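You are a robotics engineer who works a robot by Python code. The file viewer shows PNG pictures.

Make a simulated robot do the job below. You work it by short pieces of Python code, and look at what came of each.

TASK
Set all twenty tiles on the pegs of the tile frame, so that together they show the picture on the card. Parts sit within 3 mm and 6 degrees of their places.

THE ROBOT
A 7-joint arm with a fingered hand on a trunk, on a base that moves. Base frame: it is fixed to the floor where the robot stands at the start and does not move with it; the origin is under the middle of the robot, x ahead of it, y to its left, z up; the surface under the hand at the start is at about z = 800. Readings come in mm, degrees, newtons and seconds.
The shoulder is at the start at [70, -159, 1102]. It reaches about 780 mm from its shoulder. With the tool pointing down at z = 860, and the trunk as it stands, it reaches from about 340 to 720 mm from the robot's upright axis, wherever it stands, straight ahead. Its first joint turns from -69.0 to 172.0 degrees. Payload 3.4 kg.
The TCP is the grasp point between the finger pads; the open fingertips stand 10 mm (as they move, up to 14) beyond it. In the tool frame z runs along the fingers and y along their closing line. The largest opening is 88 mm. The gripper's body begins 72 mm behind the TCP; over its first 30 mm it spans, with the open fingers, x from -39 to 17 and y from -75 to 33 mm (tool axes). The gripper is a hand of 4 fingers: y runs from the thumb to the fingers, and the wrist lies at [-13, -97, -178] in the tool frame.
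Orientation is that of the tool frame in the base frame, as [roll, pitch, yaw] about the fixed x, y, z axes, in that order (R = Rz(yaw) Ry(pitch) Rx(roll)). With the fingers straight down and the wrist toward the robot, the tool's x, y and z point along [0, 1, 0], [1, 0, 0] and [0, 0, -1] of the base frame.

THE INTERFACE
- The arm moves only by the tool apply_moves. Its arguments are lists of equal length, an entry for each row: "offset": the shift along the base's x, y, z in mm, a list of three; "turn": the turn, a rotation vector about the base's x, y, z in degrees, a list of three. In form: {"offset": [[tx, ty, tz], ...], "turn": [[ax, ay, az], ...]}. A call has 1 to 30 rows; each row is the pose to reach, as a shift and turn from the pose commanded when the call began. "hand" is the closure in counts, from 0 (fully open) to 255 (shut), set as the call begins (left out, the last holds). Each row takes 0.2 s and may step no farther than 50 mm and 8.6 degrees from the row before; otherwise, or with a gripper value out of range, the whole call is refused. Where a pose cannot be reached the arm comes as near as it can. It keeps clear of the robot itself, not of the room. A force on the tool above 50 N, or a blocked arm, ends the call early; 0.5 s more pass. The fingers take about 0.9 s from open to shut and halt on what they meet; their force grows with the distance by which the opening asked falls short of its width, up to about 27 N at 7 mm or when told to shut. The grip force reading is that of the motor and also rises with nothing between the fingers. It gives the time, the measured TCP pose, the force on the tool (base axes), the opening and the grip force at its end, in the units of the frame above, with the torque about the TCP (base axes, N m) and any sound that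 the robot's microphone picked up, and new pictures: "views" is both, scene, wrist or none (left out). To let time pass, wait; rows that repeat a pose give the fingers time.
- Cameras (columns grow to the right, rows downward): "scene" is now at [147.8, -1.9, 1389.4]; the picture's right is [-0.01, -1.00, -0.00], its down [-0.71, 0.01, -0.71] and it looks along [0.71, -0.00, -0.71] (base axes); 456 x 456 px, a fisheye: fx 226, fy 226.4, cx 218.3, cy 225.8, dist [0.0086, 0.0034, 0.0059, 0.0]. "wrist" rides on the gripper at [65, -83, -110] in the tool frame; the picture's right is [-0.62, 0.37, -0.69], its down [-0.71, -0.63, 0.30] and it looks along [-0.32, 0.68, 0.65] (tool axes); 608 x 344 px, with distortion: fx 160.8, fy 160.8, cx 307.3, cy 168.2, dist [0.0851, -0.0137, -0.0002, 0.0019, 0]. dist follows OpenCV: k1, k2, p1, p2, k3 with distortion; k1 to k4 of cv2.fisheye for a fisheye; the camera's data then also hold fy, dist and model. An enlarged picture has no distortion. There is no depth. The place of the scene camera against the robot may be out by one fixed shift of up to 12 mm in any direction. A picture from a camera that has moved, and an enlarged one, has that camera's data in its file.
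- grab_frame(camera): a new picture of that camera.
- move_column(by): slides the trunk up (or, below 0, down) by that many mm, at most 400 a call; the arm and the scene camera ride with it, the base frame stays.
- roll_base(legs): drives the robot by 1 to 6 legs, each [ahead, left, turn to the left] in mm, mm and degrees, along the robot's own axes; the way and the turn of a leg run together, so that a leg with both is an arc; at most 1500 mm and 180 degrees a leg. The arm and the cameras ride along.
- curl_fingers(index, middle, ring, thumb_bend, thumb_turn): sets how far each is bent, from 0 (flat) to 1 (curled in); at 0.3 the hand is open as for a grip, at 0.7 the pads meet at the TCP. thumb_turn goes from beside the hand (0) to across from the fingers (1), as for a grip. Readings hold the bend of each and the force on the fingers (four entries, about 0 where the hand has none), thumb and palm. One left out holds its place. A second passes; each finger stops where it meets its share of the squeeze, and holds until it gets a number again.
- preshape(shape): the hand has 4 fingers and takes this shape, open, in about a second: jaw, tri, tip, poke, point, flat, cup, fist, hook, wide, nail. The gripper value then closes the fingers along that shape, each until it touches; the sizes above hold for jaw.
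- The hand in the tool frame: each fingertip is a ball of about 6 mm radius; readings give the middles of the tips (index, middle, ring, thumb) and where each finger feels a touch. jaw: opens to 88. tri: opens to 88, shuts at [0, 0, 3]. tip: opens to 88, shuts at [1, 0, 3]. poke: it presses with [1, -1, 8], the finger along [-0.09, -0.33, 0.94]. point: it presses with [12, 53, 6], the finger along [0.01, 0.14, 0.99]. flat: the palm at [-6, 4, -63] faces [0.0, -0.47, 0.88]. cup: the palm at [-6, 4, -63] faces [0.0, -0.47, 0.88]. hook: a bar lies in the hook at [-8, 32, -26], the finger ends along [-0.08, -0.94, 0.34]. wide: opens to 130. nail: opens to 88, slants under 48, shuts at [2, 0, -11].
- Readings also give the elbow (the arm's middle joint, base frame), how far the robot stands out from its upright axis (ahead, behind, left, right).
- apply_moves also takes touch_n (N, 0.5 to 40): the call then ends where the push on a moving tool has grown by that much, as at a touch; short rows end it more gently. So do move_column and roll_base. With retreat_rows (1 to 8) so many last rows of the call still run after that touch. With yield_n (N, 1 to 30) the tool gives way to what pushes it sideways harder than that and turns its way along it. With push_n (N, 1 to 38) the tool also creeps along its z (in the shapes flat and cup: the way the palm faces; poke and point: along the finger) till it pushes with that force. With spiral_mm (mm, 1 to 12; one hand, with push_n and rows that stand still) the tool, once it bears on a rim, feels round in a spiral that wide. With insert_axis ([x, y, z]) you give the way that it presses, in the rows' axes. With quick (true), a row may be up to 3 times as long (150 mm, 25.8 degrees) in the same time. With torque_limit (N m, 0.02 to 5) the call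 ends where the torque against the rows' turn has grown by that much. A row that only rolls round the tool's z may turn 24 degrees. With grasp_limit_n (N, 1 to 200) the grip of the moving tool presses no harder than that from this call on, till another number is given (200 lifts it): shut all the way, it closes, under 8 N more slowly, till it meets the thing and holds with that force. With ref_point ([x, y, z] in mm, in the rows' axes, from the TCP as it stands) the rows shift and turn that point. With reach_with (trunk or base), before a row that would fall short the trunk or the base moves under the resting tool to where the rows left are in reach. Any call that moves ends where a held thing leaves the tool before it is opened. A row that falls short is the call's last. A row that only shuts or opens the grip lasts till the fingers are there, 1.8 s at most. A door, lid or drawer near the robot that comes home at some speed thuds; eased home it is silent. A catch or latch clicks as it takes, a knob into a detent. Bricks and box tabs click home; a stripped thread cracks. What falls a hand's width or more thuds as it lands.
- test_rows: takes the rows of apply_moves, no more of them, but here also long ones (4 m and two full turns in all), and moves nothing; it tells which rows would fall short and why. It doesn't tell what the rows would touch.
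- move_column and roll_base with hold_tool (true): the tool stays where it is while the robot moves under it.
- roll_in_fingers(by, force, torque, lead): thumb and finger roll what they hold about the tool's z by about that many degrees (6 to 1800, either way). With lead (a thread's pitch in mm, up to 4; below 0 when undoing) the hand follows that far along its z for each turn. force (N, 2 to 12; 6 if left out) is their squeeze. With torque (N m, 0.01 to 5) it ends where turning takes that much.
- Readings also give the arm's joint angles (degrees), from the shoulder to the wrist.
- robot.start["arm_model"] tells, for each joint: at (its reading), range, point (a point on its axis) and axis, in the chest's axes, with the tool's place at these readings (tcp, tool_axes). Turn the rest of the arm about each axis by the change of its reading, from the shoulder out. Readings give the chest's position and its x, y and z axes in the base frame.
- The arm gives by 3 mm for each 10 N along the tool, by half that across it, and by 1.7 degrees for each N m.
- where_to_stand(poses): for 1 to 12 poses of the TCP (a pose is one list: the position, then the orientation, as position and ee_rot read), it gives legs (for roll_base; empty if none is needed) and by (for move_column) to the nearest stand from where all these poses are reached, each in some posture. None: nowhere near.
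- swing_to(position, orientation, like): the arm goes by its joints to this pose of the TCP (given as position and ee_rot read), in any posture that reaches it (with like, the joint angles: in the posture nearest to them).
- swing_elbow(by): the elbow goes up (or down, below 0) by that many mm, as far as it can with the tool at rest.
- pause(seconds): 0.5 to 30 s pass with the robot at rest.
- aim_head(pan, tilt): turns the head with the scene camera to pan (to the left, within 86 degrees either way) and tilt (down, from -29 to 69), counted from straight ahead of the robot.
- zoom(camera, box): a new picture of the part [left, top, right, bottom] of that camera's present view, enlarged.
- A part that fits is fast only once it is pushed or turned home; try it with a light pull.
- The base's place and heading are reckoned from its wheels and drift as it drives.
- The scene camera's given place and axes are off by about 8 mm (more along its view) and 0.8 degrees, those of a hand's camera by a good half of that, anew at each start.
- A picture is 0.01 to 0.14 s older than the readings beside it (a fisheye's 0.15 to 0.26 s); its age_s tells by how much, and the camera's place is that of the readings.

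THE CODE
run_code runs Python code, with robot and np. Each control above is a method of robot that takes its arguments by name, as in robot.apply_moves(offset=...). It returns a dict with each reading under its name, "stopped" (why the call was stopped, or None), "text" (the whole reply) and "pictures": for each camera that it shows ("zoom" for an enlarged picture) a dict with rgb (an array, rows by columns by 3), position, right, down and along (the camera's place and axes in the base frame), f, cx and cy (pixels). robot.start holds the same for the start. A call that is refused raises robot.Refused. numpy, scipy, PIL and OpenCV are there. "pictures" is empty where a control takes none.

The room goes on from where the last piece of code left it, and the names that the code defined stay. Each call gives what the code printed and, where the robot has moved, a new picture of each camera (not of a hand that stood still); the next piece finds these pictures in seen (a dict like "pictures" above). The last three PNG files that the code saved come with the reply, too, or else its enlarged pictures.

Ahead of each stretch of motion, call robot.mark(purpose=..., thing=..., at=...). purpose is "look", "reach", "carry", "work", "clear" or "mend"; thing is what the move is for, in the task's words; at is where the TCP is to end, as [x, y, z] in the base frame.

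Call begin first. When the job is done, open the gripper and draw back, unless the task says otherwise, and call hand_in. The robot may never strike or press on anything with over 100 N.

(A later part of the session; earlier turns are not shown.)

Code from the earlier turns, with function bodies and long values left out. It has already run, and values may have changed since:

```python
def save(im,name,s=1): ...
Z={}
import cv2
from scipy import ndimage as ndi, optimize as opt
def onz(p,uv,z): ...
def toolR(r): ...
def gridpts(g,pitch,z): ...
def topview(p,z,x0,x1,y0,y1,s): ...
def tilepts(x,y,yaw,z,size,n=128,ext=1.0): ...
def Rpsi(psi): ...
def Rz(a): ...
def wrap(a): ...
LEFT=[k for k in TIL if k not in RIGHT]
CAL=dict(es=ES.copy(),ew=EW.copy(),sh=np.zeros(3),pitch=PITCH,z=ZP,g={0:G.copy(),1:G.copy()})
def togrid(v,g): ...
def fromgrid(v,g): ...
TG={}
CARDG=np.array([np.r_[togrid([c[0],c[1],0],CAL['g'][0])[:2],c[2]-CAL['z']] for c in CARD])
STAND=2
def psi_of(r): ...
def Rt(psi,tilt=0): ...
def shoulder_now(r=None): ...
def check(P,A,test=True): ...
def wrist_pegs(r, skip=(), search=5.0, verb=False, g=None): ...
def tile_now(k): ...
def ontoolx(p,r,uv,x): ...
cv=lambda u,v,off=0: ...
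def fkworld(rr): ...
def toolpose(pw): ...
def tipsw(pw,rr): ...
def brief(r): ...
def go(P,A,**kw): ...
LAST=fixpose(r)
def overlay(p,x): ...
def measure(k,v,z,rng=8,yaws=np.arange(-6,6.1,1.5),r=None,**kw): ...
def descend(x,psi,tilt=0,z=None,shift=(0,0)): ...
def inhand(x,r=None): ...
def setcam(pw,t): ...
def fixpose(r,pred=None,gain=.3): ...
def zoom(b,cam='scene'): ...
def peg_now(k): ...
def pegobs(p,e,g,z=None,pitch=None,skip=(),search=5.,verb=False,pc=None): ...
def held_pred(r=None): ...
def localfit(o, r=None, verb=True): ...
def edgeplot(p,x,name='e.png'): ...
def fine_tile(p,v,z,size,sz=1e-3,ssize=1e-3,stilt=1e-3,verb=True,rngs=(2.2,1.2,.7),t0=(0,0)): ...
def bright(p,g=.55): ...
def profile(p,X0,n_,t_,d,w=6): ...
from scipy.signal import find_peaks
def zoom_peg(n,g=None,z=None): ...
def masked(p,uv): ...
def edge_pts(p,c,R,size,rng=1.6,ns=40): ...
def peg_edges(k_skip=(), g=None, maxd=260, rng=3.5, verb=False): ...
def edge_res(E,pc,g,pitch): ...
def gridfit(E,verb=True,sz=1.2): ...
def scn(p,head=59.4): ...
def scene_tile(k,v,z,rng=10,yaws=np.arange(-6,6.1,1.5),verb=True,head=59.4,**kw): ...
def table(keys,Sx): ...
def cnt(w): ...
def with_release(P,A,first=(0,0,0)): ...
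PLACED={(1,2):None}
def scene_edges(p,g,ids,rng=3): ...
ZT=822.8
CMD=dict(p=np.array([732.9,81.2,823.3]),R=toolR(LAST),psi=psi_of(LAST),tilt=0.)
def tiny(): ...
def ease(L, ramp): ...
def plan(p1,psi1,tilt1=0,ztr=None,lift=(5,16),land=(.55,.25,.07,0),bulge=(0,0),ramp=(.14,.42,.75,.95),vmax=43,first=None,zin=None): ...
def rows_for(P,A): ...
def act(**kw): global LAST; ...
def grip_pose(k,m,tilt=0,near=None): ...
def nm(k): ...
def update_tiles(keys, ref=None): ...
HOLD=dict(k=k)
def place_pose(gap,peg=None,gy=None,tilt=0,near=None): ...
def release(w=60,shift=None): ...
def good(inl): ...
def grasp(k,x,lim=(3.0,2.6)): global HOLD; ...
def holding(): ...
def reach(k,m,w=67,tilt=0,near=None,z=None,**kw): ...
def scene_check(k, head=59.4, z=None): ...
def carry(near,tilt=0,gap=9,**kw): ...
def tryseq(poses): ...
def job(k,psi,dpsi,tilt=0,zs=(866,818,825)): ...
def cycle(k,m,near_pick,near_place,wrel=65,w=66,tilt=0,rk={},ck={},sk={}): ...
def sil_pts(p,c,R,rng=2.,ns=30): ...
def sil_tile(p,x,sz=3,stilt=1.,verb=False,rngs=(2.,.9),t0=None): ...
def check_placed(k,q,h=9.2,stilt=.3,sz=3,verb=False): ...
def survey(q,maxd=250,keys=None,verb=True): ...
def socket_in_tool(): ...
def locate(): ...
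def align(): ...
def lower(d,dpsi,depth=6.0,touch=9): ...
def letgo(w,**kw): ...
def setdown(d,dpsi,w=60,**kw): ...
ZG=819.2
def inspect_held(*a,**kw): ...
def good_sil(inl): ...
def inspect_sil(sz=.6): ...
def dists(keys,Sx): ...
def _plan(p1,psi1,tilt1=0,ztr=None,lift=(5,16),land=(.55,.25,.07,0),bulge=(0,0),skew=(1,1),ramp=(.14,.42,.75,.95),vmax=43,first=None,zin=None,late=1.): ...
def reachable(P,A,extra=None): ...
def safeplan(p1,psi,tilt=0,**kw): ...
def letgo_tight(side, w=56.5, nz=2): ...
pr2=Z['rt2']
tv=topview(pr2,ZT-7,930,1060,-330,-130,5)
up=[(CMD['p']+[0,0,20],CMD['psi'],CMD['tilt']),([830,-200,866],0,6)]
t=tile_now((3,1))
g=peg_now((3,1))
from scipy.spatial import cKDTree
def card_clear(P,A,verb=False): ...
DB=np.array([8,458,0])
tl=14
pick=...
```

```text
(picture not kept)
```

```python
k=(3,1); t=tile_now(k); psi=t[2]-180; p1=np.r_[t[:2],ZG+22]+Rpsi(psi)@[-5.5,0,0]
opts=[]
for b in [(-40,-30),(-50,-60),(-60,-80),(-70,-100),(-40,-100),(-80,-60)]:
    for sk in ((1,1),(2,1),(3,1)):
        for la in (1,1/1.5):
            P,A=_plan(p1,psi,15,bulge=b,skew=sk,late=la,lift=(),land=(.35,0),zin=p1[2]+12); c=card_clear(P,A)
            if c>=card_clear(P[-1:],A[-1:])-1.5 and len(P)<=30: opts.append((len(P)+np.hypot(*b)/50,b,sk,la,c,P,A))
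opts.sort(key=lambda o:o[0]); print([o[1:5] for o in opts[:5]])
for o in opts:
    P,A=o[5:]
    if check(P,A):
        robot.mark(purpose='reach',thing=nm(k),at=(p1-[0,0,22]).round(0).tolist()); r=go(P,A,hand=cnt(61),views='both')
        x,inl,p=measure(k,t,ZT-1,rng=8,sz=3); print(Rpsi(psi_of(r)).T@(x[[0,1,3]]-r['position']),wrap(x[2]-psi_of(r))); break
```

```text
[((-50, -60), (1, 1), 1, np.float64(25.035756618349545)), ((-50, -60), (1, 1), 0.6666666666666666, np.float64(25.035756618349545)), ((-60, -80), (1, 1), 1, np.float64(25.035756618349545)), ((-60, -80), (1, 1), 0.6666666666666666, np.float64(25.035756618349545)), ((-60, -80), (2, 1), 1, np.float64(25.035756618349545))]
rows 21 wrist dist 433..543 card 25 would fall short: row 17, 18, 19, 20, 21 (row 17: joint 7 at its end (1 is at the shoulder); short by 7.0 mm and 3.0 degrees; another posture of the arm reaches the last pose; with reach_with the robot looks for a place from which the rows are in reach)
rows 21 wrist dist 415..543 card 25 every row is in reach
None t 162.1 cmd [ 973.  -229.5  841.2] dev [1.2 1.7 1.1] psi -36.4(-36.4) F [-0.3, -0.2, -0.4] w 61.9 0.1 q [123  63 -10  50 -64 -28  83] elb 1145.3 trunk 114.0
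tile xy yaw z size tilt [ 974.96 -227.1   143.42  821.02   53.55    0.     -0.  ] inliers [18, 17, 35, 40] rms 0.58
[ 1.85  0.16 20.84] 179.8019106782932
at 162 s; pictures: scene, wrist, m.png
```

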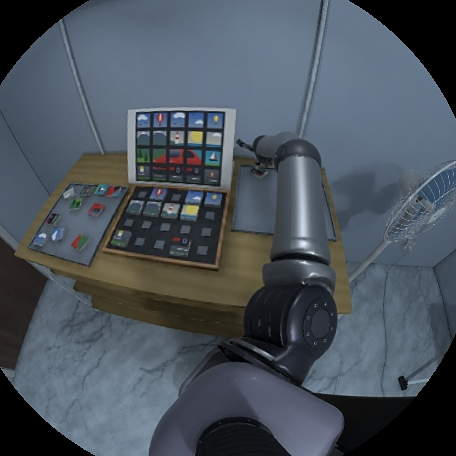

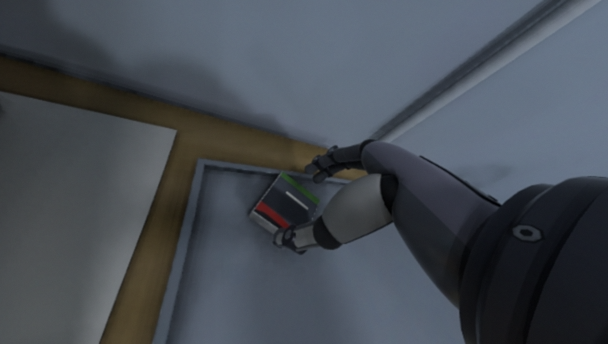

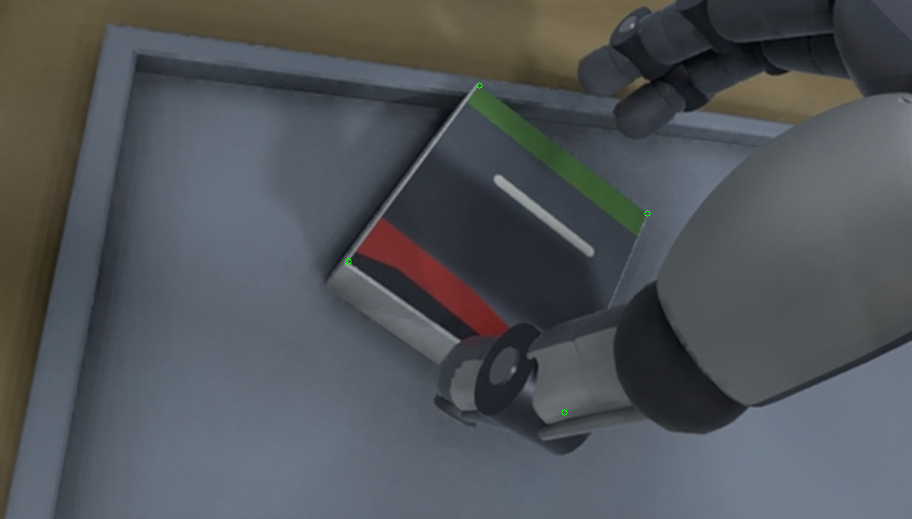

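```python
rim=onz(p,np.array([(300,75),(580,112)])/1.5,x[3]-7); dv=Rpsi(psi_of(r))@[-3.4,-.9,21.9]
tp=np.array(r['fingertips'])@toolR(r).T+r['position']+dv; u=(rim[1]-rim[0]); u/=np.linalg.norm(u); print('tips to rim',[np.cross(u,a-rim[0])[2].round(1) for a in tp[:2]],tp[:,2]-x[3])
r=act(offset=[(dv*[f,f,g_]).round(2).tolist() for f,g_ in ((.8,.25),(1,.6),(1,.87),(1,1))],turn=[[0,0,0]]*4,touch_n=5)
x,inl,p=measure(k,x[:3],x[3],rng=4,yaws=[-1,0,1],sz=1.5); a=Rpsi(psi_of(r)).T@(x[[0,1,3]]-r['position']); print(a)
if not r['stopped'] and abs(a[1])<2.5 and -3.5<a[2]<.3:
    r=act(offset=[[0,0,0]],turn=[[0,0,0]],hand=cnt(40),grasp_limit_n=10); print(r['fingertips'],r['finger forces'],r.get('touch')); assert holding()
    HOLD=dict(k=k); inspect_held((x[:3],x[3]),rng=4)
```

```text
tips to rim [np.float64(-5.8), np.float64(-15.3)] [-2.39 -6.18 39.33 -4.08]
None t 163.4 cmd [ 970.3 -231.7  819.3] dev [-0.6 -0.   0.7] psi -36.4(-36.4) F [0.7, -1.0, -0.6] w 61.9 0.0 q [118  63  -8  49 -63 -25  85] elb 1135.8 trunk 114.0
tile xy yaw z size tilt [ 974.64 -226.91  143.33  821.13   53.55   -0.     -0.  ] inliers [22, 23, 24, 40] rms 0.93
[ 6.67  0.9  -1.43]
None t 164.7 cmd [ 970.3 -231.7  819.3] dev [-0.7  0.   0.7] psi -36.4(-36.4) F [0.0, -0.9, 0.2] w 49.8 10.4 q [118  63  -8  49 -63 -25  85] elb 1135.8 trunk 114.0
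[[7.1, 31.3, 4.5], [-6.6, 30.9, 2.4], [-21.3, -5.3, -48.0], [0.3, -31.1, 3.3]] [3.5, 4.2, 0.0, 0.1, 7.7, 0.1] [[7.0, 28.2, 4.0], [-6.7, 26.9, 3.3], None, [-0.4, -27.3, 3.0]]
in hand [7.   0.44 0.11] yaw 179.3 tilt [ 0.44 -0.25] [21, 23, 27, 40]
at 165 s; pictures: scene, wrist, m.png
```

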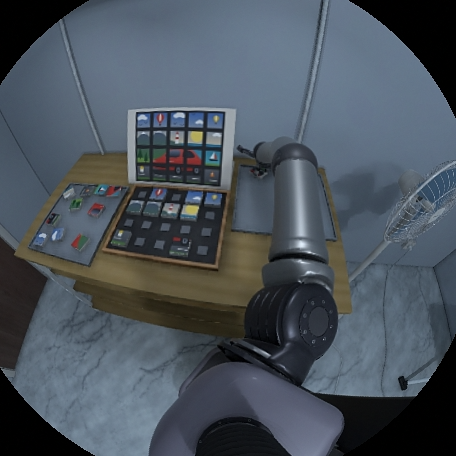

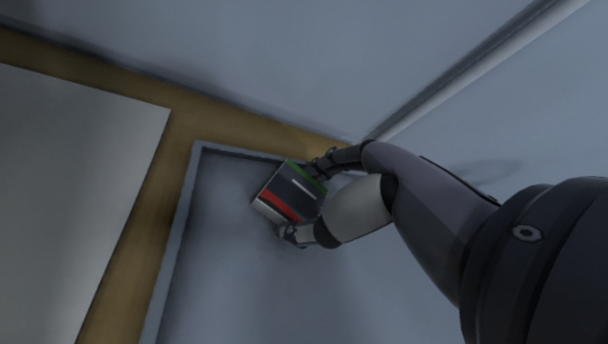

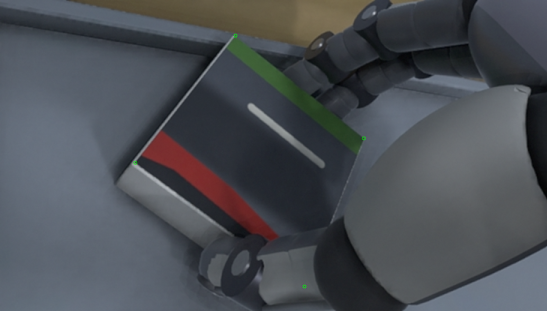

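```python
p1=np.array([690,-300,885.]); best=None
for b in [(0,0),(0,-20),(0,-40)]:
    for la in (1,1.4):
        P,A=_plan(p1,70,15,bulge=b,late=la,lift=(6,19),land=(),ztr=885,zin=885); c=card_clear(P[2:],A[2:]); print(b,la,round(c),len(P),reachable(P,A))
        if best is None and c>=22 and reachable(P,A): best=(P,A)
P,A=best; check(P,A)
robot.mark(purpose='carry',thing=nm(k),at=[601,146,826]); r=go(P,A); assert holding()
hd=LAST['robot x, y, heading'][2]
v1=Rz(-hd)@[-12,0,0]; v2=Rz(-hd)@[19,458,0]; print(v1,v2,LAST['robot x, y, heading'])
rb=robot.roll_base(legs=[[float(v1[0]),float(v1[1]),0],[float(v2[0]),float(v2[1]),0]]); print(rb['text'])
```

```text
(0, 0) 1 41 19 True
(0, 0) 1.4 42 19 True
(0, -20) 1 41 19 True
(0, -20) 1.4 42 19 True
(0, -40) 1 41 19 True
(0, -40) 1.4 42 19 True
rows 19 wrist dist 429..544 card 22 every row is in reach
None t 169.3 cmd [ 690. -300.  885.] dev [-0.7  0.1  2.8] psi 70.2(70.0) F [-0.3, 0.5, -0.8] w 48.6 10.3 q [ 152   45  -80   95   59  -75 -128] elb 1257.2 trunk 114.0
[-6.11 10.33  0.  ] [403.89 216.79   0.  ] [151.5, -207.1, 59.4]
time: 172.8
position: [693.6, 151.8, 887.2]
ee_rot: [-179.9, -15.1, 159.9]
contact_force: [-0.8, -0.2, 0.1]
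wrist_torque: [-0.01, 0.02, 0.04]
grip_width: 48.7
gripper_force: 10.0
shape: tri
bend: [0.48, 0.48, 1.0, 0.47, 1.0]
finger forces: [4.6, 5.0, 0.0, 0.0, 9.6, 0.0]
fingertips: [[6.2, 29.6, 3.3], [-6.8, 30.3, 3.6], [-22.3, -3.1, -54.8], [-0.6, -32.8, 2.7]]
touch: [[7.1, 25.4, 3.4], [-6.3, 25.6, 4.2], -, [0.5, -27.8, 2.9]]
joint angles: [151.5, 44.8, -79.4, 94.8, 58.9, -74.5, -127.8]
elbow: [556.9, 191.1, 1259.4]
trunk travel left (down, up): [-727.0, 113.0]
robot x, y, heading: [154.9, 246.3, 59.1]
stands out: [256.0, 258.0, 266.0, 643.0]
chest position: [157.0, 244.8, 1103.6]
chest axes: [[0.5133, 0.8582, -0.0001], [-0.8582, 0.5133, 0.0018], [0.0016, -0.0008, 1.0]]
head pan, tilt: [-52.0, 51.9]
stops so far: 1
at 173 s; pictures: scene, wrist
```

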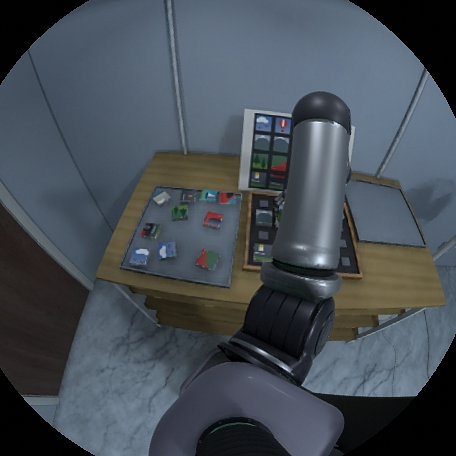

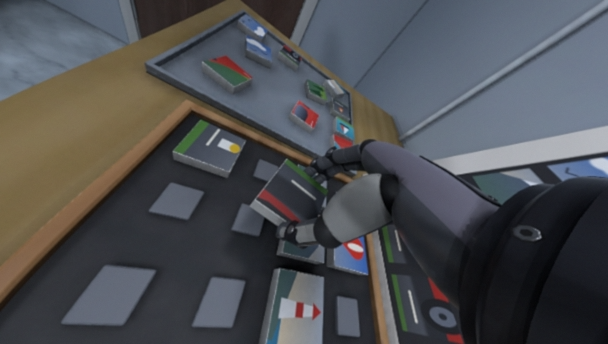

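```python
b0=np.array([151.5,-207.1,0]); b1=np.array([154.9,246.3,0]); dh=-.3
CMD['p']=b1+Rz(dh)@(CMD['p']-b0); CMD['R']=Rz(dh)@CMD['R']; CMD['psi']+=dh
LAST=fixpose(rb,None); print(LAST['position']-CMD['p'],psi_of(LAST),CMD['psi'])
est=CMD['p']+[0,.2,1.4]; LAST['position']=est; setcam(LAST['pictures']['wrist'],est)
STAND=3; CAL['g'][3]=CAL['g'][2].copy()
o=wrist_pegs(LAST,skip=[kk for kk in np.ndindex(4,5) if kk not in [(3,1),(3,2),(2,2)]],search=7.,verb=True)
q=localfit(o) if len(o)>=2 else None
```

```text
[-0.23  2.51  2.23] 69.94737933160431 69.69967338964938
(2, 2) True [-2.59 -0.94 -1.89 29.02 28.95 14.39  0.05]
(3, 1) True [-2.32 -1.3  -2.01 28.96 29.13 14.16  0.03]
(3, 2) True [-2.3  -0.92 -1.89 28.91 28.85 14.13  0.03]
grid here - model [-2.46 -0.96  0.01 -0.87] n 3 rms 0.34
at 173 s; pictures: 840_zoom.png, 841_zoom.png, 842_zoom.png
```

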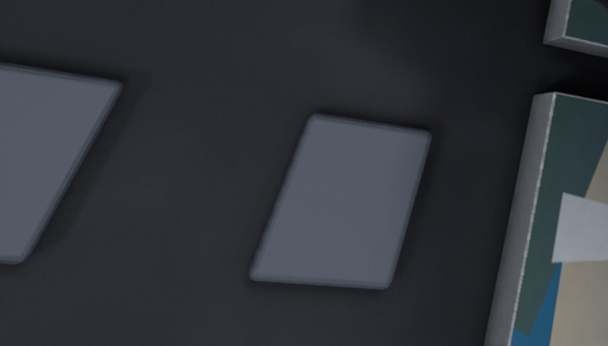

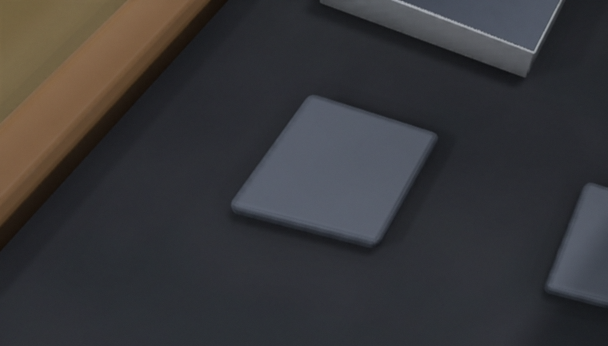

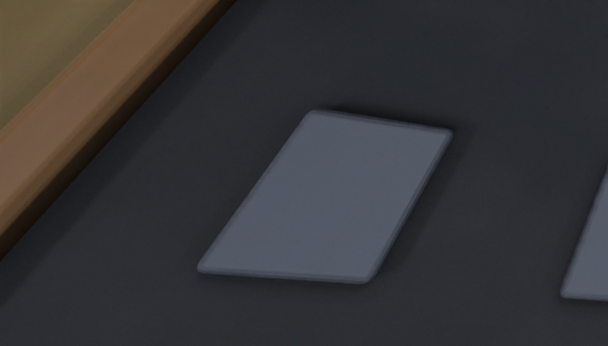

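```python
CAL['g'][3]=q[:3]+[.1,.4,0]; q=locate(); CAL['g'][3]=q[:3]+[.1,.4,0]
import io,contextlib
def quiet(f,*a,**k):
    with contextlib.redirect_stdout(io.StringIO()): return f(*a,**k)
for kk in [(3,0),(1,0)]:
    TG[kk]=togrid(np.r_[peg_now(kk)[:2],CAL['g'][3][2]],CAL['g'][3]); scene_check(kk,59.1,CAL['z']+10)
for kk in LEFT:
    ds,e=quiet(scene_check,kk,59.1,CAL['z']+4); t=tile_now(kk)
    try:
        x_,inl,_=measure(kk,t,q[3]+3,rng=7,verb=False); s='wrist %s %s'%(x_[:3]-t,inl)
    except Exception as ex: s='-'
    print(kk,t,'scene',ds,'%.1f'%e,s)
dists(LEFT,shoulder_now()); print(shoulder_now())
Z['lt']=scn(zoom([120,175,255,292]),59.1); tv=topview(Z['lt'],CAL['z']+4,490,890,270,650,1.6)
for kk in LEFT:
    t=tile_now(kk); C=tilepts(*t,ZT,108,2)[[0,1,3,2]]; cv2.polylines(tv,[np.c_[(650-C[:,1])*1.6,(890-C[:,0])*1.6].astype(np.int32)],True,(255,255,0),1)
save(tv,'m.png')
```

```text
grid here - model [ 0.   -0.37 -0.02  0.23] sd [0.09 0.07 0.05 0.15] edges 11 bad 0 med 0.3
scene (3, 0) [ 1.37  3.24 -0.27] err 4.0
scene (1, 0) [0.87 3.14 1.06] err 6.3
(1, 4) [ 799.38  575.99 -131.93] scene [-2.67  2.7  -0.61] 3.4 wrist [-1.54  0.11  0.13] [6, 28, 15, 0]
(3, 4) [813.65 479.07 -86.66] scene [-2.47  2.75 -0.3 ] 2.0 wrist [-1.24  0.76 -0.85] [35, 11, 12, 28]
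(2, 4) [823.18 405.01 -92.05] scene [-2.38  2.91 -0.24] 2.6 wrist [-1.48  0.51 -0.49] [26, 19, 30, 33]
(2, 3) [815.   336.16 -84.65] scene [-1.95  3.11 -0.21] 2.5 wrist [-1.32 -0.18 -0.26] [0, 0, 31, 19]
(2, 0) [ 736.6   493.15 -166.82] scene [-2.43  2.69 -0.19] 1.1 wrist [-1.71  0.52 -0.17] [38, 9, 6, 26]
(2, 2) [715.32 376.13 168.47] scene [-2.34  2.68 -0.31] 1.2 wrist [-2.38 -0.51 -0.73] [6, 0, 5, 27]
(3, 2) [652.61 572.84  84.88] scene [-2.55  2.54 -0.33] 4.1 wrist [-2.85  0.88 -1.07] [14, 17, 28, 0]
(0, 0) [586.06 501.42 106.35] scene [-2.24  2.5  -0.13] 1.8 wrist [-2.5  -0.32 -0.01] [0, 31, 38, 7]
(0, 2) [553.03 581.8   -1.04] scene [-2.22  2.68 -0.24] 2.8 wrist [-2.91  0.95 -0.18] [22, 40, 40, 12]
(2, 1) [ 567.15  373.32 -107.73] scene [-2.01  2.6  -0.33] 3.5 wrist [-2.67 -0.28 -0.14] [0, 8, 40, 23]
(1, 4)  | -131 (689) >   -2 (431) |  -41 (574) >   87 (566) |   48 (507) >  177 (574) |  138 (635) >  -92 (442)
(3, 4)  |  -86 (594) >   -2 (346) |    3 (468) >   87 (474) |   93 (538) >  177 (460) | -176 (651) >  -92 (327)
(2, 4)  |  -92 (570) >   -2 (385) |   -2 (446) >   87 (518) |   87 (521) >  177 (516) |  177 (631) >  -92 (382)
(2, 3)  |  -84 (520) >   -2 (338) |    5 (415) >   87 (472) |   95 (519) >  177 (486) | -174 (606) >  -92 (357)
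(2, 0)  | -166 (594) >   -2 (262) |  -76 (530) >   87 (377) |   13 (408) >  177 (447) |  103 (488) >  -92 (355)
(2, 2)  |  168 (516) >   -2 (300) | -101 (478) >   87 (432) |  -11 (347) >  177 (463) |   78 (398) >  -92 (343)
(3, 2)  |   84 (426) >   -2 (248) |  174 (560) >   87 (379) |  -95 (560) >  177 (400) |   -5 (426) >  -92 (279)
(0, 0)  |  106 (367) >   -2 (390) | -163 (482) >   87 (506) |  -73 (440) >  177 (580) |   16 (310) >  -92 (483)
(0, 2)  |   -1 (385) >   -2 (417) |   88 (367) >   87 (548) |  178 (501) >  177 (593) |  -91 (514) >  -92 (474)
(2, 1)  | -107 (370) >   -2 (273) |  -17 (244) >   87 (400) |   72 (250) >  177 (450) |  162 (375) >  -92 (342)
[ 328.27  223.34 1103.31]
at 173 s; pictures: m.png
```

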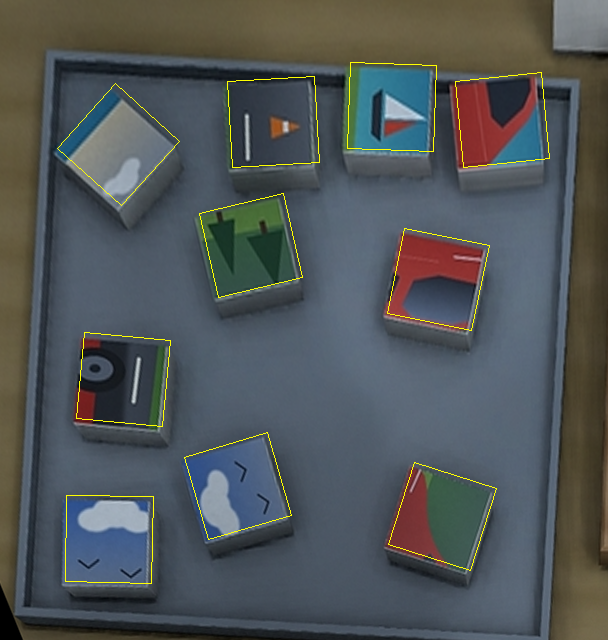

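```python
for kk in LEFT:
    ds,e=quiet(scene_check,kk,59.1,CAL['z']+4); t=tile_now(kk)
    TG[kk]=togrid(t+ds+[.2,-2.5,0],CAL['g'][3])
del TG[3,0],TG[1,0]
k=(3,1); print(HOLD); inspect_sil()
r=carry(178,tilt=15,lift=(),ztr=875)
if r: d,dpsi,q=align()
```

```text
{'k': (3, 1), 'p': array([ 7.72, -0.6 , -1.27]), 'yaw': np.float64(179.29373454763493), 'n': array([ 0.25, -0.  , -0.97])}
in hand [ 8.31 -2.05 -1.  ] yaw 179.2 tilt [ 0.06 -1.01] [15, 11, 24, 0] tips y -1.42
rows 20 wrist dist 375..445 card 162 every row is in reach
None t 177.2 cmd [595.8 153.4 838.8] dev [0.3 1.2 1.5] psi 178.8(178.6) F [0.1, -0.6, -0.2] w 48.4 10.4 q [ 150   40  -51  110  -12  -60 -167] elb 1270.4 trunk 113.0
grid here - model [ 1.67  1.53 -0.07 -0.27] sd [0.09 0.12 0.04 0.21] edges 10 bad 0 med 0.5
in hand [ 7.66 -1.96 -1.24] yaw 179.5 tilt [-0.11  0.07] [15, 13, 23, 0] tips y -1.45
to go [ 0.99  0.98 -8.9 ] turn -0.46 true-cmd [-1.49 -0.79  1.14]
at 177 s; pictures: scene, wrist, m.png
```

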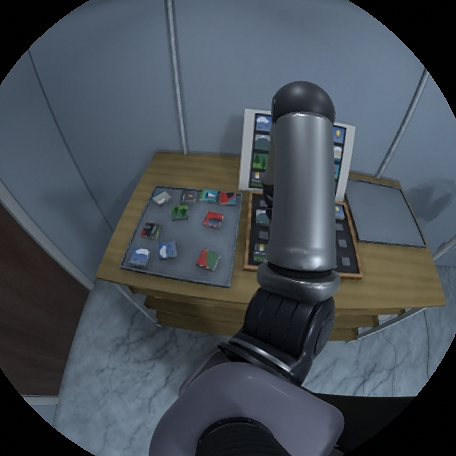

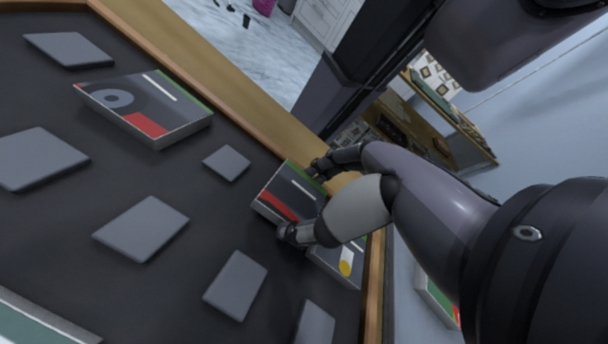

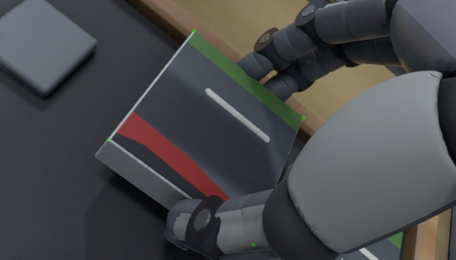

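```python
def settight(d,dpsi,side,w=56.5,depth=5.4):
    if np.hypot(d[0],d[1])>4 or abs(dpsi)>3 or not(-14<d[2]<-5): print('CHECK before lowering'); return False
    tr=robot.test_rows(offset=[(d+[0,0,-6]).tolist()],turn=[[0,0,float(dpsi)]])['text']
    if 'every row' not in tr: print(tr); return False
    d2,dp2,q=lower(d,dpsi,depth=depth)
    if d2[2]<3.4 or np.hypot(d2[0],d2[1])>2.2: print('NOT SEATED'); return False
    return letgo_tight(side,w,nz=1)
print(settight(d,dpsi,1,59,6.))
up=[(CMD['p']+[0,0,20],CMD['psi'],CMD['tilt'])]
tryseq(up+job((3,2),84,-87)); 
```

```text
None t 178.3 cmd [596.8 154.4 823.9] dev [0.2 1.7 3.1] psi 178.3(178.2) F [-0.6, -0.9, 1.2] w 48.1 9.3 q [ 148   42  -49  108  -12  -59 -165] elb 1257.3 trunk 113.0
grid here - model [ 1.38  1.92  0.08 -0.32] sd [0.1  0.13 0.04 0.19] edges 9 bad 0 med 0.43
in hand [ 7.77 -1.83 -1.23] yaw 179.4 tilt [ 0.01 -0.02] [15, 14, 26, 0] tips y -1.45
to go [-0.35 -0.19  4.97] turn 0.18 true-cmd [-1.23 -0.89  2.15]
SUNK 5.0 finger forces [4.7, 5.0, 0.0, 0.0, 9.5, 0.0]
None t 180.3 cmd [598.8 154.4 843.9] dev [-0.2  1.2  2.6] psi 178.3(178.2) F [-0.1, -0.3, -0.1] w 61.1 0.1 q [ 150   39  -51  109  -12  -62 -166] elb 1270.8 trunk 113.0
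shift -2.0 took 2.0 [[7.1, 35.3, 3.6], [-7.4, 36.3, 4.6], [-21.3, -6.1, -47.7], [-0.3, -36.8, 3.1]]
grid here - model [ 0.76  1.39 -0.06 -0.07] sd [0.06 0.07 0.03 0.09] edges 12 bad 0 med 0.14
(3, 1) offset, height over peg [0.28 0.22 9.81] yaw -0.1 tilt [ 0.08 -0.11] [19, 16, 30, 0]
True
[376, 415, 424, 415, 235, 248] 9 would fall short: row 8, 9 (row 8: joint 1, 4 at its end (1 is at the shoulder); short by 228.0 mm and 41.0 degrees; another posture of the arm reaches the last pose; with reach_with the robot looks for a place from which the rows are in reach)
at 180 s; pictures: scene, wrist, m.png
```

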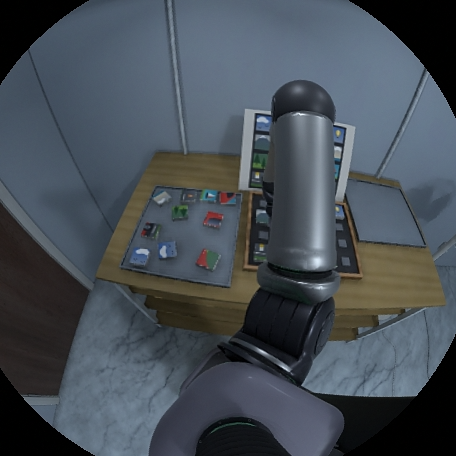

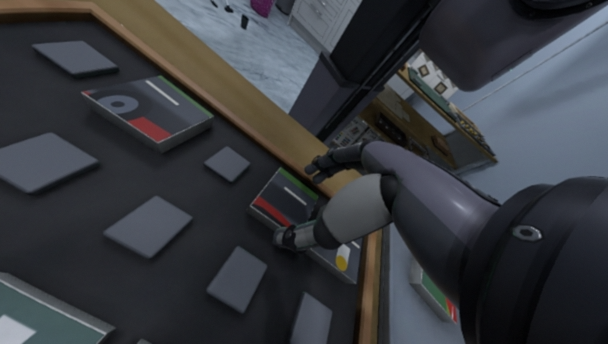

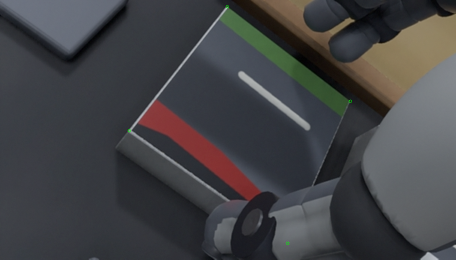

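```python
def jobv(k,psi,dpsi,tilt,dz=0,via=None):
    J=job(k,psi,dpsi,tilt)
    if via is not None: J.insert(3,([via[0],via[1],866],psi+dpsi*via[2],tilt))
    return [(np.array(p,float)-[0,0,dz],a,b) for p,a,b in J]
for tl,dz in [(12,0),(15,0),(0,80),(0,110)]:
    print(tl,dz,end=' '); tryseq(([] if dz else up)+jobv((3,2),84,-87,tl,dz,via=(690,280,.4)))
for tl,dz in [(-15,0),(0,80),(0,110)]:
    print(tl,dz,end=' '); tryseq(([] if dz else up)+[([700,300,866-dz],60,tl)]+jobv((2,1),-17,105,tl,dz))
print('other way',end=' '); tryseq(up+jobv((2,1),162,106,0)); tiny()
```

```text
12 0 [376, 443, 452, 443, 345, 260, 274] 10 every row is in reach
15 0 [376, 450, 460, 450, 353, 267, 281] 10 every row is in reach
0 80 [433, 451, 433, 339, 266, 290] 9 every row is in reach
0 110 [444, 464, 444, 352, 283, 309] 9 every row is in reach
-15 0 [376, 300, 268, 283, 268, 352, 362] 12 would fall short: row 6, 7, 8, 9, 10, 11, 12 (row 6: the arm would meet the robot's body; short by 69.0 mm and 36.0 degrees; another posture of the arm reaches the last pose; with reach_with the robot looks for a place from which the rows are in reach)
0 80 [362, 258, 287, 258, 412, 428] 11 would fall short: row 5, 6, 7, 8 (row 5: the arm would meet the robot's body; short by 51.0 mm and 25.0 degrees; another posture of the arm reaches the last pose; with reach_with the robot looks for a place from which the rows are in reach)
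0 110 [375, 276, 308, 276, 424, 441] 11 would fall short: row 5, 6, 7, 8 (row 5: joint 2, 5 at its end (1 is at the shoulder); short by 59.0 mm and 29.0 degrees; another posture of the arm reaches the last pose; with reach_with the robot looks for a place from which the rows are in reach)
other way [376, 363, 374, 363, 333, 343] 8 would fall short: row 6, 7, 8 (row 6: joint 1, 7 at its end (1 is at the shoulder); short by 12.0 mm and 5.0 degrees; another posture of the arm reaches the last pose; with reach_with the robot looks for a place from which the rows are in reach)
at 180 s; pictures: scene, wrist, ok.png
```

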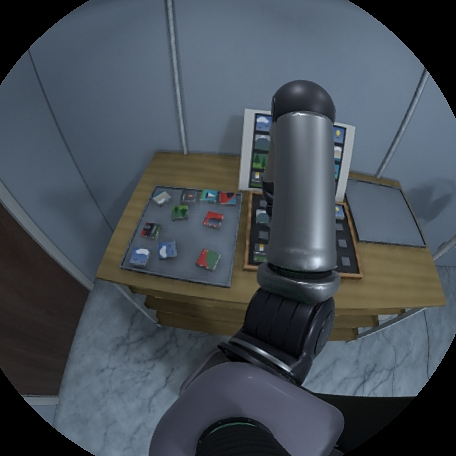

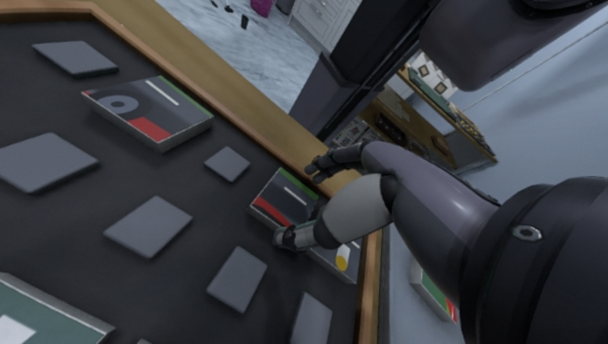

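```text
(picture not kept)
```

```python
BC=np.array([-.2,.9,0]); BB=np.array([-.3,0,1.4])
def cycle2(k,m,near_pick,near_place,side,wrel,w=65,tilt=0,z=None,depth=5.4,rk={},ck={}):
    ds,e=scene_check(k,59.1,CAL['z']+4)
    if e<5 and np.hypot(ds[0]+.2,ds[1]-2.5)>2.5: print('TILE HAS MOVED'); return False
    if e>=6 and not rk.get('force'): print('cannot see the tile'); return False
    rk={a:b for a,b in rk.items() if a!='force'}
    x=reach(k,m,w=w,near=near_pick,tilt=tilt,z=z,**rk)
    if x is None: return False
    grasp(k,x); r=carry(near_place,tilt=tilt,**ck)
    if not r: return False
    d,dpsi,q=align(); return settight(d,dpsi,side,wrel,depth)
print(cycle2((3,2),0,84,-2,-1,59,tilt=12,depth=6.,rk=dict(lift=())))
```

```text
scene (3, 2) [ 0.35  1.85 -0.09] err 3.5
(3, 2) [649.96 572.91 819.2 ] 84.57347436572894
rows 19 wrist dist 380..453 card 199 every row is in reach
None t 184.6 cmd [650.  572.9 819.2] dev [0.6 3.2 1.7] psi 84.5(84.6) F [-0.1, 0.1, 0.1] w 67.1 0.0 q [124  29  -5  87  54 -30 -98] elb 1218.7 trunk 113.0
tile in tool (array([-0.39, -1.08, -0.93]), np.float64(-0.20771657485448713)) [24, 40, 14, 0]
None t 185.8 cmd [650.  572.9 819.2] dev [0.7 3.2 1.6] psi 84.5(84.6) F [-1.0, -0.1, 0.4] w 49.2 8.9 q [124  29  -5  87  54 -30 -98] elb 1219.2 trunk 113.0
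[[7.1, 29.9, 2.9], [-7.0, 29.9, 2.8], [-20.7, -6.6, -51.6], [0.3, -31.9, 3.0]] [4.4, 4.6, 0.1, 0.0, 9.0, 0.0]
in hand [-0.21 -0.1  -1.06] yaw -0.3 tilt [ 0.45 -0.42] [27, 40, 15, 0]
bulge (0, (1, 1), 2.2) margin 3 tests 1
rows 23 wrist dist 264..451 card 228 every row is in reach
None t 191.0 cmd [594.7  78.7 839.4] dev [0.8 2.9 1.1] psi -1.8(-1.8) F [0.4, -0.5, -0.4] w 49.1 8.6 q [ 152   46  -95  136  116  -66 -137] elb 1257.3 trunk 113.0
grid here - model [-1.    1.57 -0.15 -0.33] sd [0.13 0.07 0.03 0.09] edges 10 bad 0 med 0.24
in hand [-1.05 -1.83 -2.91] yaw 0.1 tilt [ 0.14 -0.63] [21, 28, 10, 0] tips y -0.95
to go [-0.13  1.45 -8.71] turn -0.59 true-cmd [1.5  0.18 0.97]
None t 192.4 cmd [594.6  80.2 824.7] dev [0.3 1.7 2.2] psi -2.2(-2.4) F [0.4, -1.0, 0.7] w 49.1 9.1 q [ 148   48  -92  135  119  -67 -137] elb 1245.0 trunk 113.0
grid here - model [-1.42  1.63  0.02 -0.23] sd [0.13 0.08 0.03 0.09] edges 11 bad 0 med 0.3
in hand [-1.37 -1.78 -3.07] yaw 0.1 tilt [ 0.01 -0.46] [17, 28, 10, 0] tips y -0.95
to go [-0.13  0.93  5.31] turn -0.05 true-cmd [ 1.61 -0.64  1.57]
SUNK 5.3 finger forces [4.0, 4.8, 0.0, 0.1, 8.6, 0.0]
None t 194.4 cmd [594.8  80.2 844.7] dev [0.6 2.7 1.7] psi -2.3(-2.4) F [0.2, 0.2, -0.5] w 61.0 0.0 q [ 147   44  -94  136  116  -68 -134] elb 1256.9 trunk 113.0
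shift 0.2 took 2.0 [[7.5, 35.3, 4.6], [-7.4, 35.8, 4.6], [-20.7, -6.4, -48.0], [0.3, -36.6, 2.7]]
grid here - model [-0.77  1.82  0.04 -0.19] sd [0.13 0.07 0.03 0.08] edges 11 bad 0 med 0.37
(3, 2) offset, height over peg [ 0.54 -1.26  7.72] yaw 0.8 tilt [ 0.98 -2.22] [27, 27, 14, 0]
   (3, 1) [ 0.12  0.56  9.55 -0.07] [27, 30, 30, 0]
False
at 194 s; pictures: scene, wrist, m.png
```

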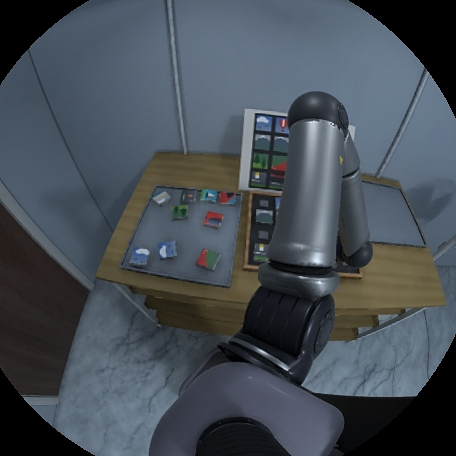

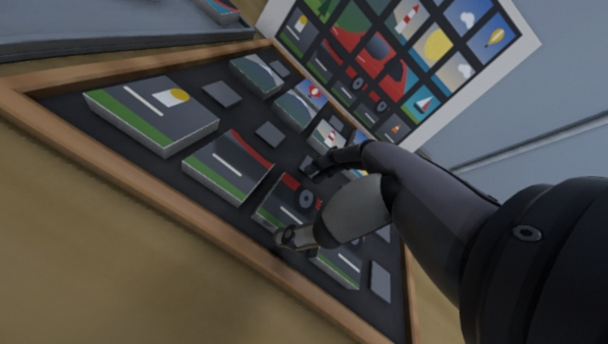

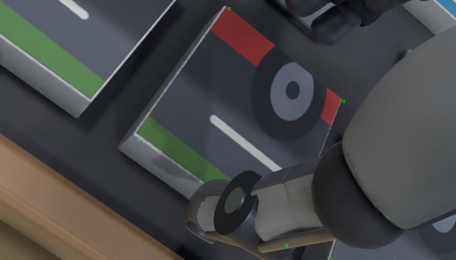

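```python
q=quiet(locate)
def check_pic(k,q):
    pg=gridpts(q[:3],CAL['pitch'],q[3])[k[0]*5+k[1]]
    x,inl,p=measure(k,[pg[0],pg[1],q[2]],q[3]+9,rng=4,yaws=[-3,-1.5,0,1.5,3],sz=4,stilt=1,verb=False)
    X=x[[0,1,3]]; X=X+(p['position']-X)*.008; d=Rz(-q[2])@(X-pg); print(k,'by picture',d,'yaw %.1f'%(x[2]-q[2]),'tilt',x[5:],inl); return np.r_[d,x[2]-q[2]]
PLACED[3,2]=check_pic((3,2),q); check_pic((3,1),q)
up=[(CMD['p']+[0,0,20],CMD['psi'],CMD['tilt']),([720,150,866],0,0)]
for kk,a,b in [((2,3),5,83),((0,2),-1,0),((0,0),16,-108),((0,0),106,-108),((2,1),-107,105),((2,1),-198,106),((2,0),-76,165),((2,0),103,-195),((2,2),-101,189),((2,2),78,-171),((1,4),-41,130),((3,4),3,85)]:
    print(kk,a,a+b,end=' '); tryseq(up+jobv(kk,a,b,0))
tiny()
```

```text
(3, 2) by picture [0.   0.54 9.92] yaw -0.2 tilt [0.01 0.08] [29, 40, 15, 10]
(3, 1) by picture [0.45 0.85 9.5 ] yaw 0.0 tilt [0.37 0.04] [30, 30, 40, 40]
(2, 3) 5 88 [261, 313, 405, 415, 405, 466, 473] 8 every row is in reach
(0, 2) -1 -1 [261, 313, 374, 385, 374, 411, 419] 7 would fall short: row 3, 4, 5, 6 (row 3: the arm would meet the robot's body; short by 219.0 mm and 0.0 degrees; another posture of the arm reaches the last pose; with reach_with the robot looks for a place from which the rows are in reach)
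(0, 0) 16 -92 [261, 313, 297, 310, 297, 476, 483] 9 would fall short: row 3, 4, 5, 6, 7 (row 3: the arm would meet the robot's body; short by 91.0 mm and 4.0 degrees; another posture of the arm reaches the last pose; with reach_with the robot looks for a place from which the rows are in reach)
(0, 0) 106 -2 [261, 313, 355, 366, 355, 383, 392] 11 every row is in reach
(2, 1) -107 -2 [261, 313, 358, 369, 358, 262, 274] 11 would fall short: row 10 (row 10: joint 4 at its end (1 is at the shoulder); short by 83.0 mm and 35.0 degrees; another posture of the arm reaches the last pose; with reach_with the robot looks for a place from which the rows are in reach)
(2, 1) -198 -92 [261, 313, 363, 374, 363, 334, 343] 13 every row is in reach
(2, 0) -76 89 [261, 313, 521, 528, 521, 372, 380] 11 every row is in reach
(2, 0) 103 -92 [261, 313, 479, 487, 479, 346, 356] 13 every row is in reach
(2, 2) -101 88 [261, 313, 468, 477, 468, 426, 434] 13 every row is in reach
(2, 2) 78 -93 [261, 313, 386, 396, 386, 336, 346] 11 every row is in reach
(1, 4) -41 89 [261, 313, 565, 572, 565, 563, 568] 9 every row is in reach
(3, 4) 3 88 [261, 313, 458, 467, 458, 469, 476] 8 every row is in reach
at 194 s; pictures: scene, wrist, m.png, ok.png
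```

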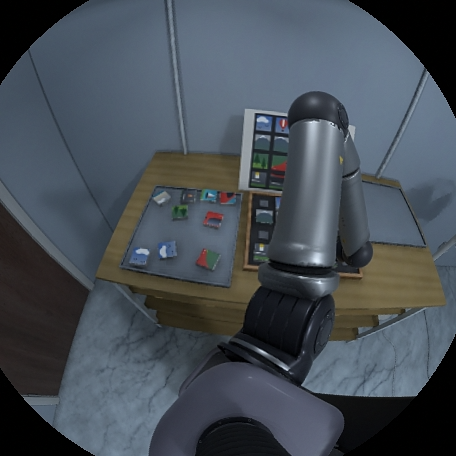

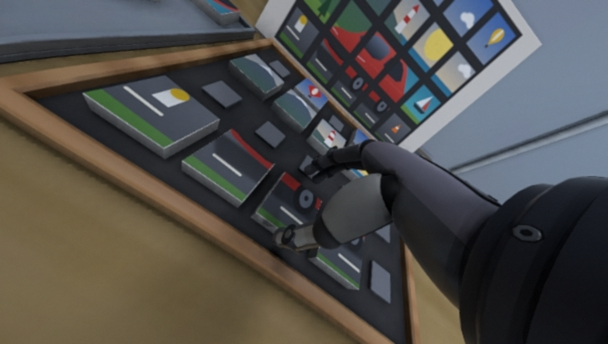

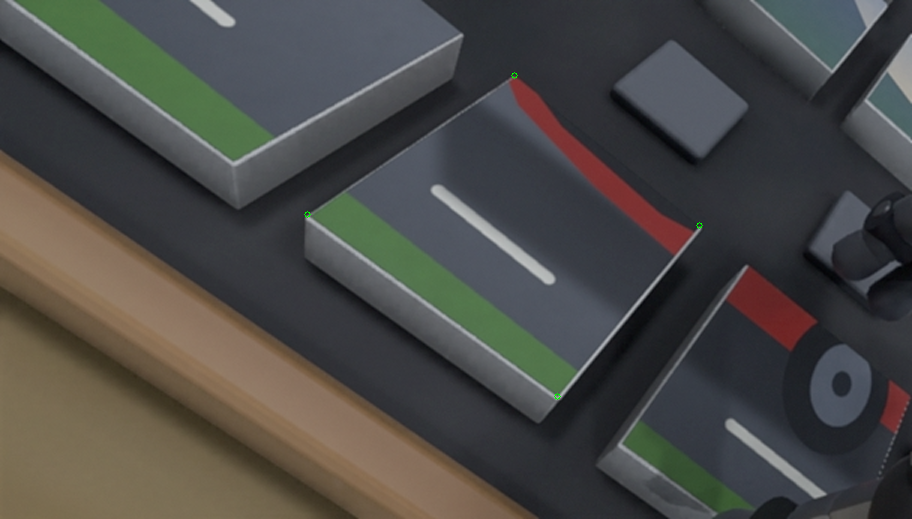

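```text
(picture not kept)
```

```python
def hover(k,m,near,w,shift=(0,0),tilt=0,**kw):
    ds,e=scene_check(k,59.1,CAL['z']+4)
    p1,psi=grip_pose(k,m,near=near); p1[2]=ZG+20; p1+=Rpsi(psi)@[shift[0],shift[1],0]
    kw.setdefault('lift',()); P,A=safeplan(p1,psi,tilt,land=(.35,0),zin=p1[2]+12,**kw)
    assert check(P,A) and card_clear(P,A)>12
    robot.mark(purpose='reach',thing=nm(k),at=(p1-[0,0,20]).round(0).tolist()); r=go(P,A,hand=cnt(w))
    x,inl,p=measure(k,tile_now(k),ZT-1,rng=7,sz=3,verb=False); assert good(inl)
    X=x[[0,1,3]]; X=X+(p['position']-X)*.010; a=Rpsi(psi_of(r)).T@(X-r['position']); print('tile rel',a,'yaw',wrap(x[2]-psi_of(r)),inl,r['fingertips'])
    return x,X,p
def rimprofile(p,X,dirn,z,lat=(0,),span=(20,60)):
    for u in lat:
        t_=np.array([-dirn[1],dirn[0],0]); xs=np.arange(span[0],span[1],.1); prf=profile(p,np.r_[X[:2],z]+t_*u,dirn,t_,xs,3); g_=ndi.gaussian_filter1d(prf,3,order=1)*10
        print(u,[(round(float(xs[i]),1),round(float(g_[i]))) for i in find_peaks(np.nan_to_num(np.abs(g_)),height=5)[0]])
k=(2,3); x,X,p=hover(k,90,5,62,shift=(0,-1))
rimprofile(p,X,Rz(-2.2)@[1,0,0],X[2]-7,lat=(-40,35,42))
```

```text
scene (2, 3) [-0.02  1.5  -0.06] err 2.5
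rows 14 wrist dist 258..409 card 44 every row is in reach
None t 197.7 cmd [812.2 337.  839.2] dev [0.9 2.7 1.7] psi 5.2(5.1) F [-0.5, -0.3, 0.1] w 63.2 0.1 q [ 129   20  -41  101  130  -12 -108] elb 1246.4 trunk 113.0
tile rel [-1.67 -0.21 17.87] yaw -90.55694790373438 [14, 33, 40, 17] [[6.6, 36.5, 4.0], [-7.5, 37.6, 4.3], [-20.7, -6.4, -48.0], [0.3, -36.6, 2.7]]
-40 [(27.4, 6), (28.3, 6), (30.4, 29), (36.3, -10), (47.6, -6), (49.5, -15), (51.4, 10), (54.3, 53)]
35 [(25.6, -28), (30.0, 7), (31.9, 27), (37.8, -16)]
42 [(25.7, -10), (33.5, 9), (38.6, -14)]
at 198 s; pictures: scene, wrist, m.png
```

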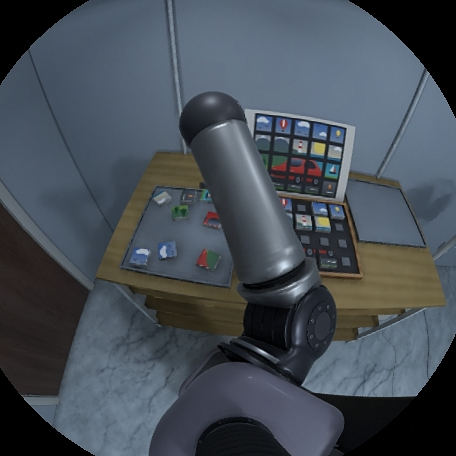

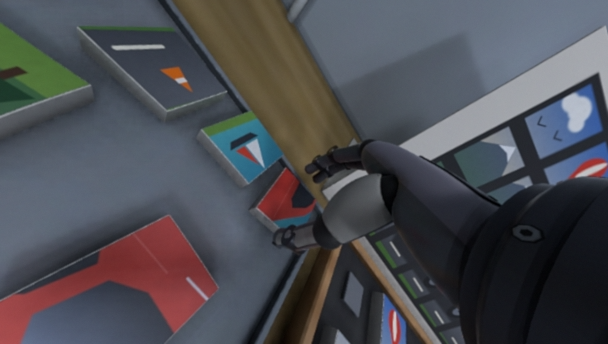

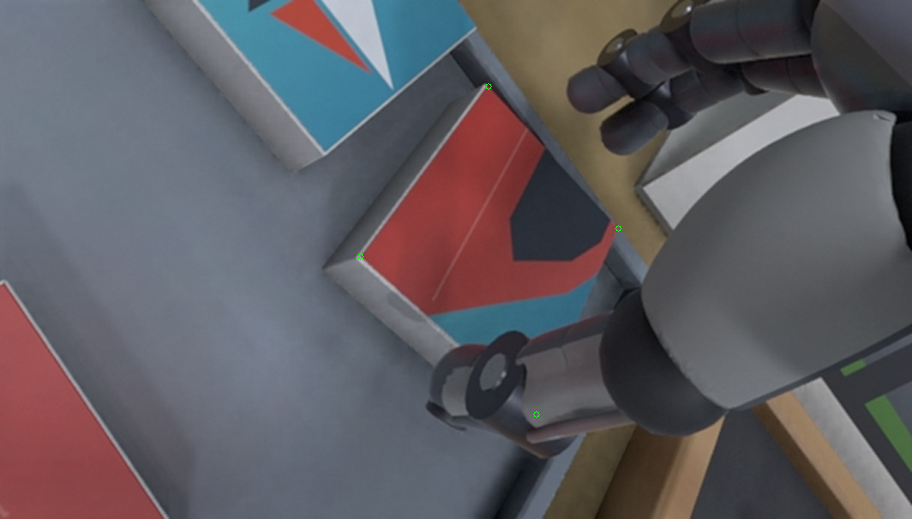

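```python
R_=Rpsi(psi_of(LAST)); rows=[(-1,0,5),(-1.4,0,11),(-1.4,0,14.3),(-1.4,-5,14.5),(-1.4,-12,14.5),(-1.4,-18,14.6),(-1.4,-16,17),(-1.4,-14,19.3)]
robot.mark(purpose='work',thing=nm(k),at=(CMD['p']+R_@rows[-1]).round(0).tolist())
r=act(offset=[(R_@a).round(2).tolist() for a in rows],turn=[[0,0,-.4]]*len(rows),touch_n=6)
v=np.r_[(x[:2]+(R_@[0,-13,0])[:2]),x[2]]
x,inl,p=measure(k,v,ZT-1,rng=9,sz=3,verb=False); print(inhand(x),inl)
```

```text
None t 199.8 cmd [798.4 334.3 819.9] dev [-0.1  2.   0.7] psi 4.8(4.7) F [0.4, -0.2, 0.5] w 63.4 0.1 q [ 124   16  -42  103  137  -17 -109] elb 1232.6 trunk 113.0
(array([ 0.04,  1.5 , -1.08]), np.float64(-93.10444010708267)) [0, 19, 40, 18]
at 200 s; pictures: scene, wrist, m.png
```

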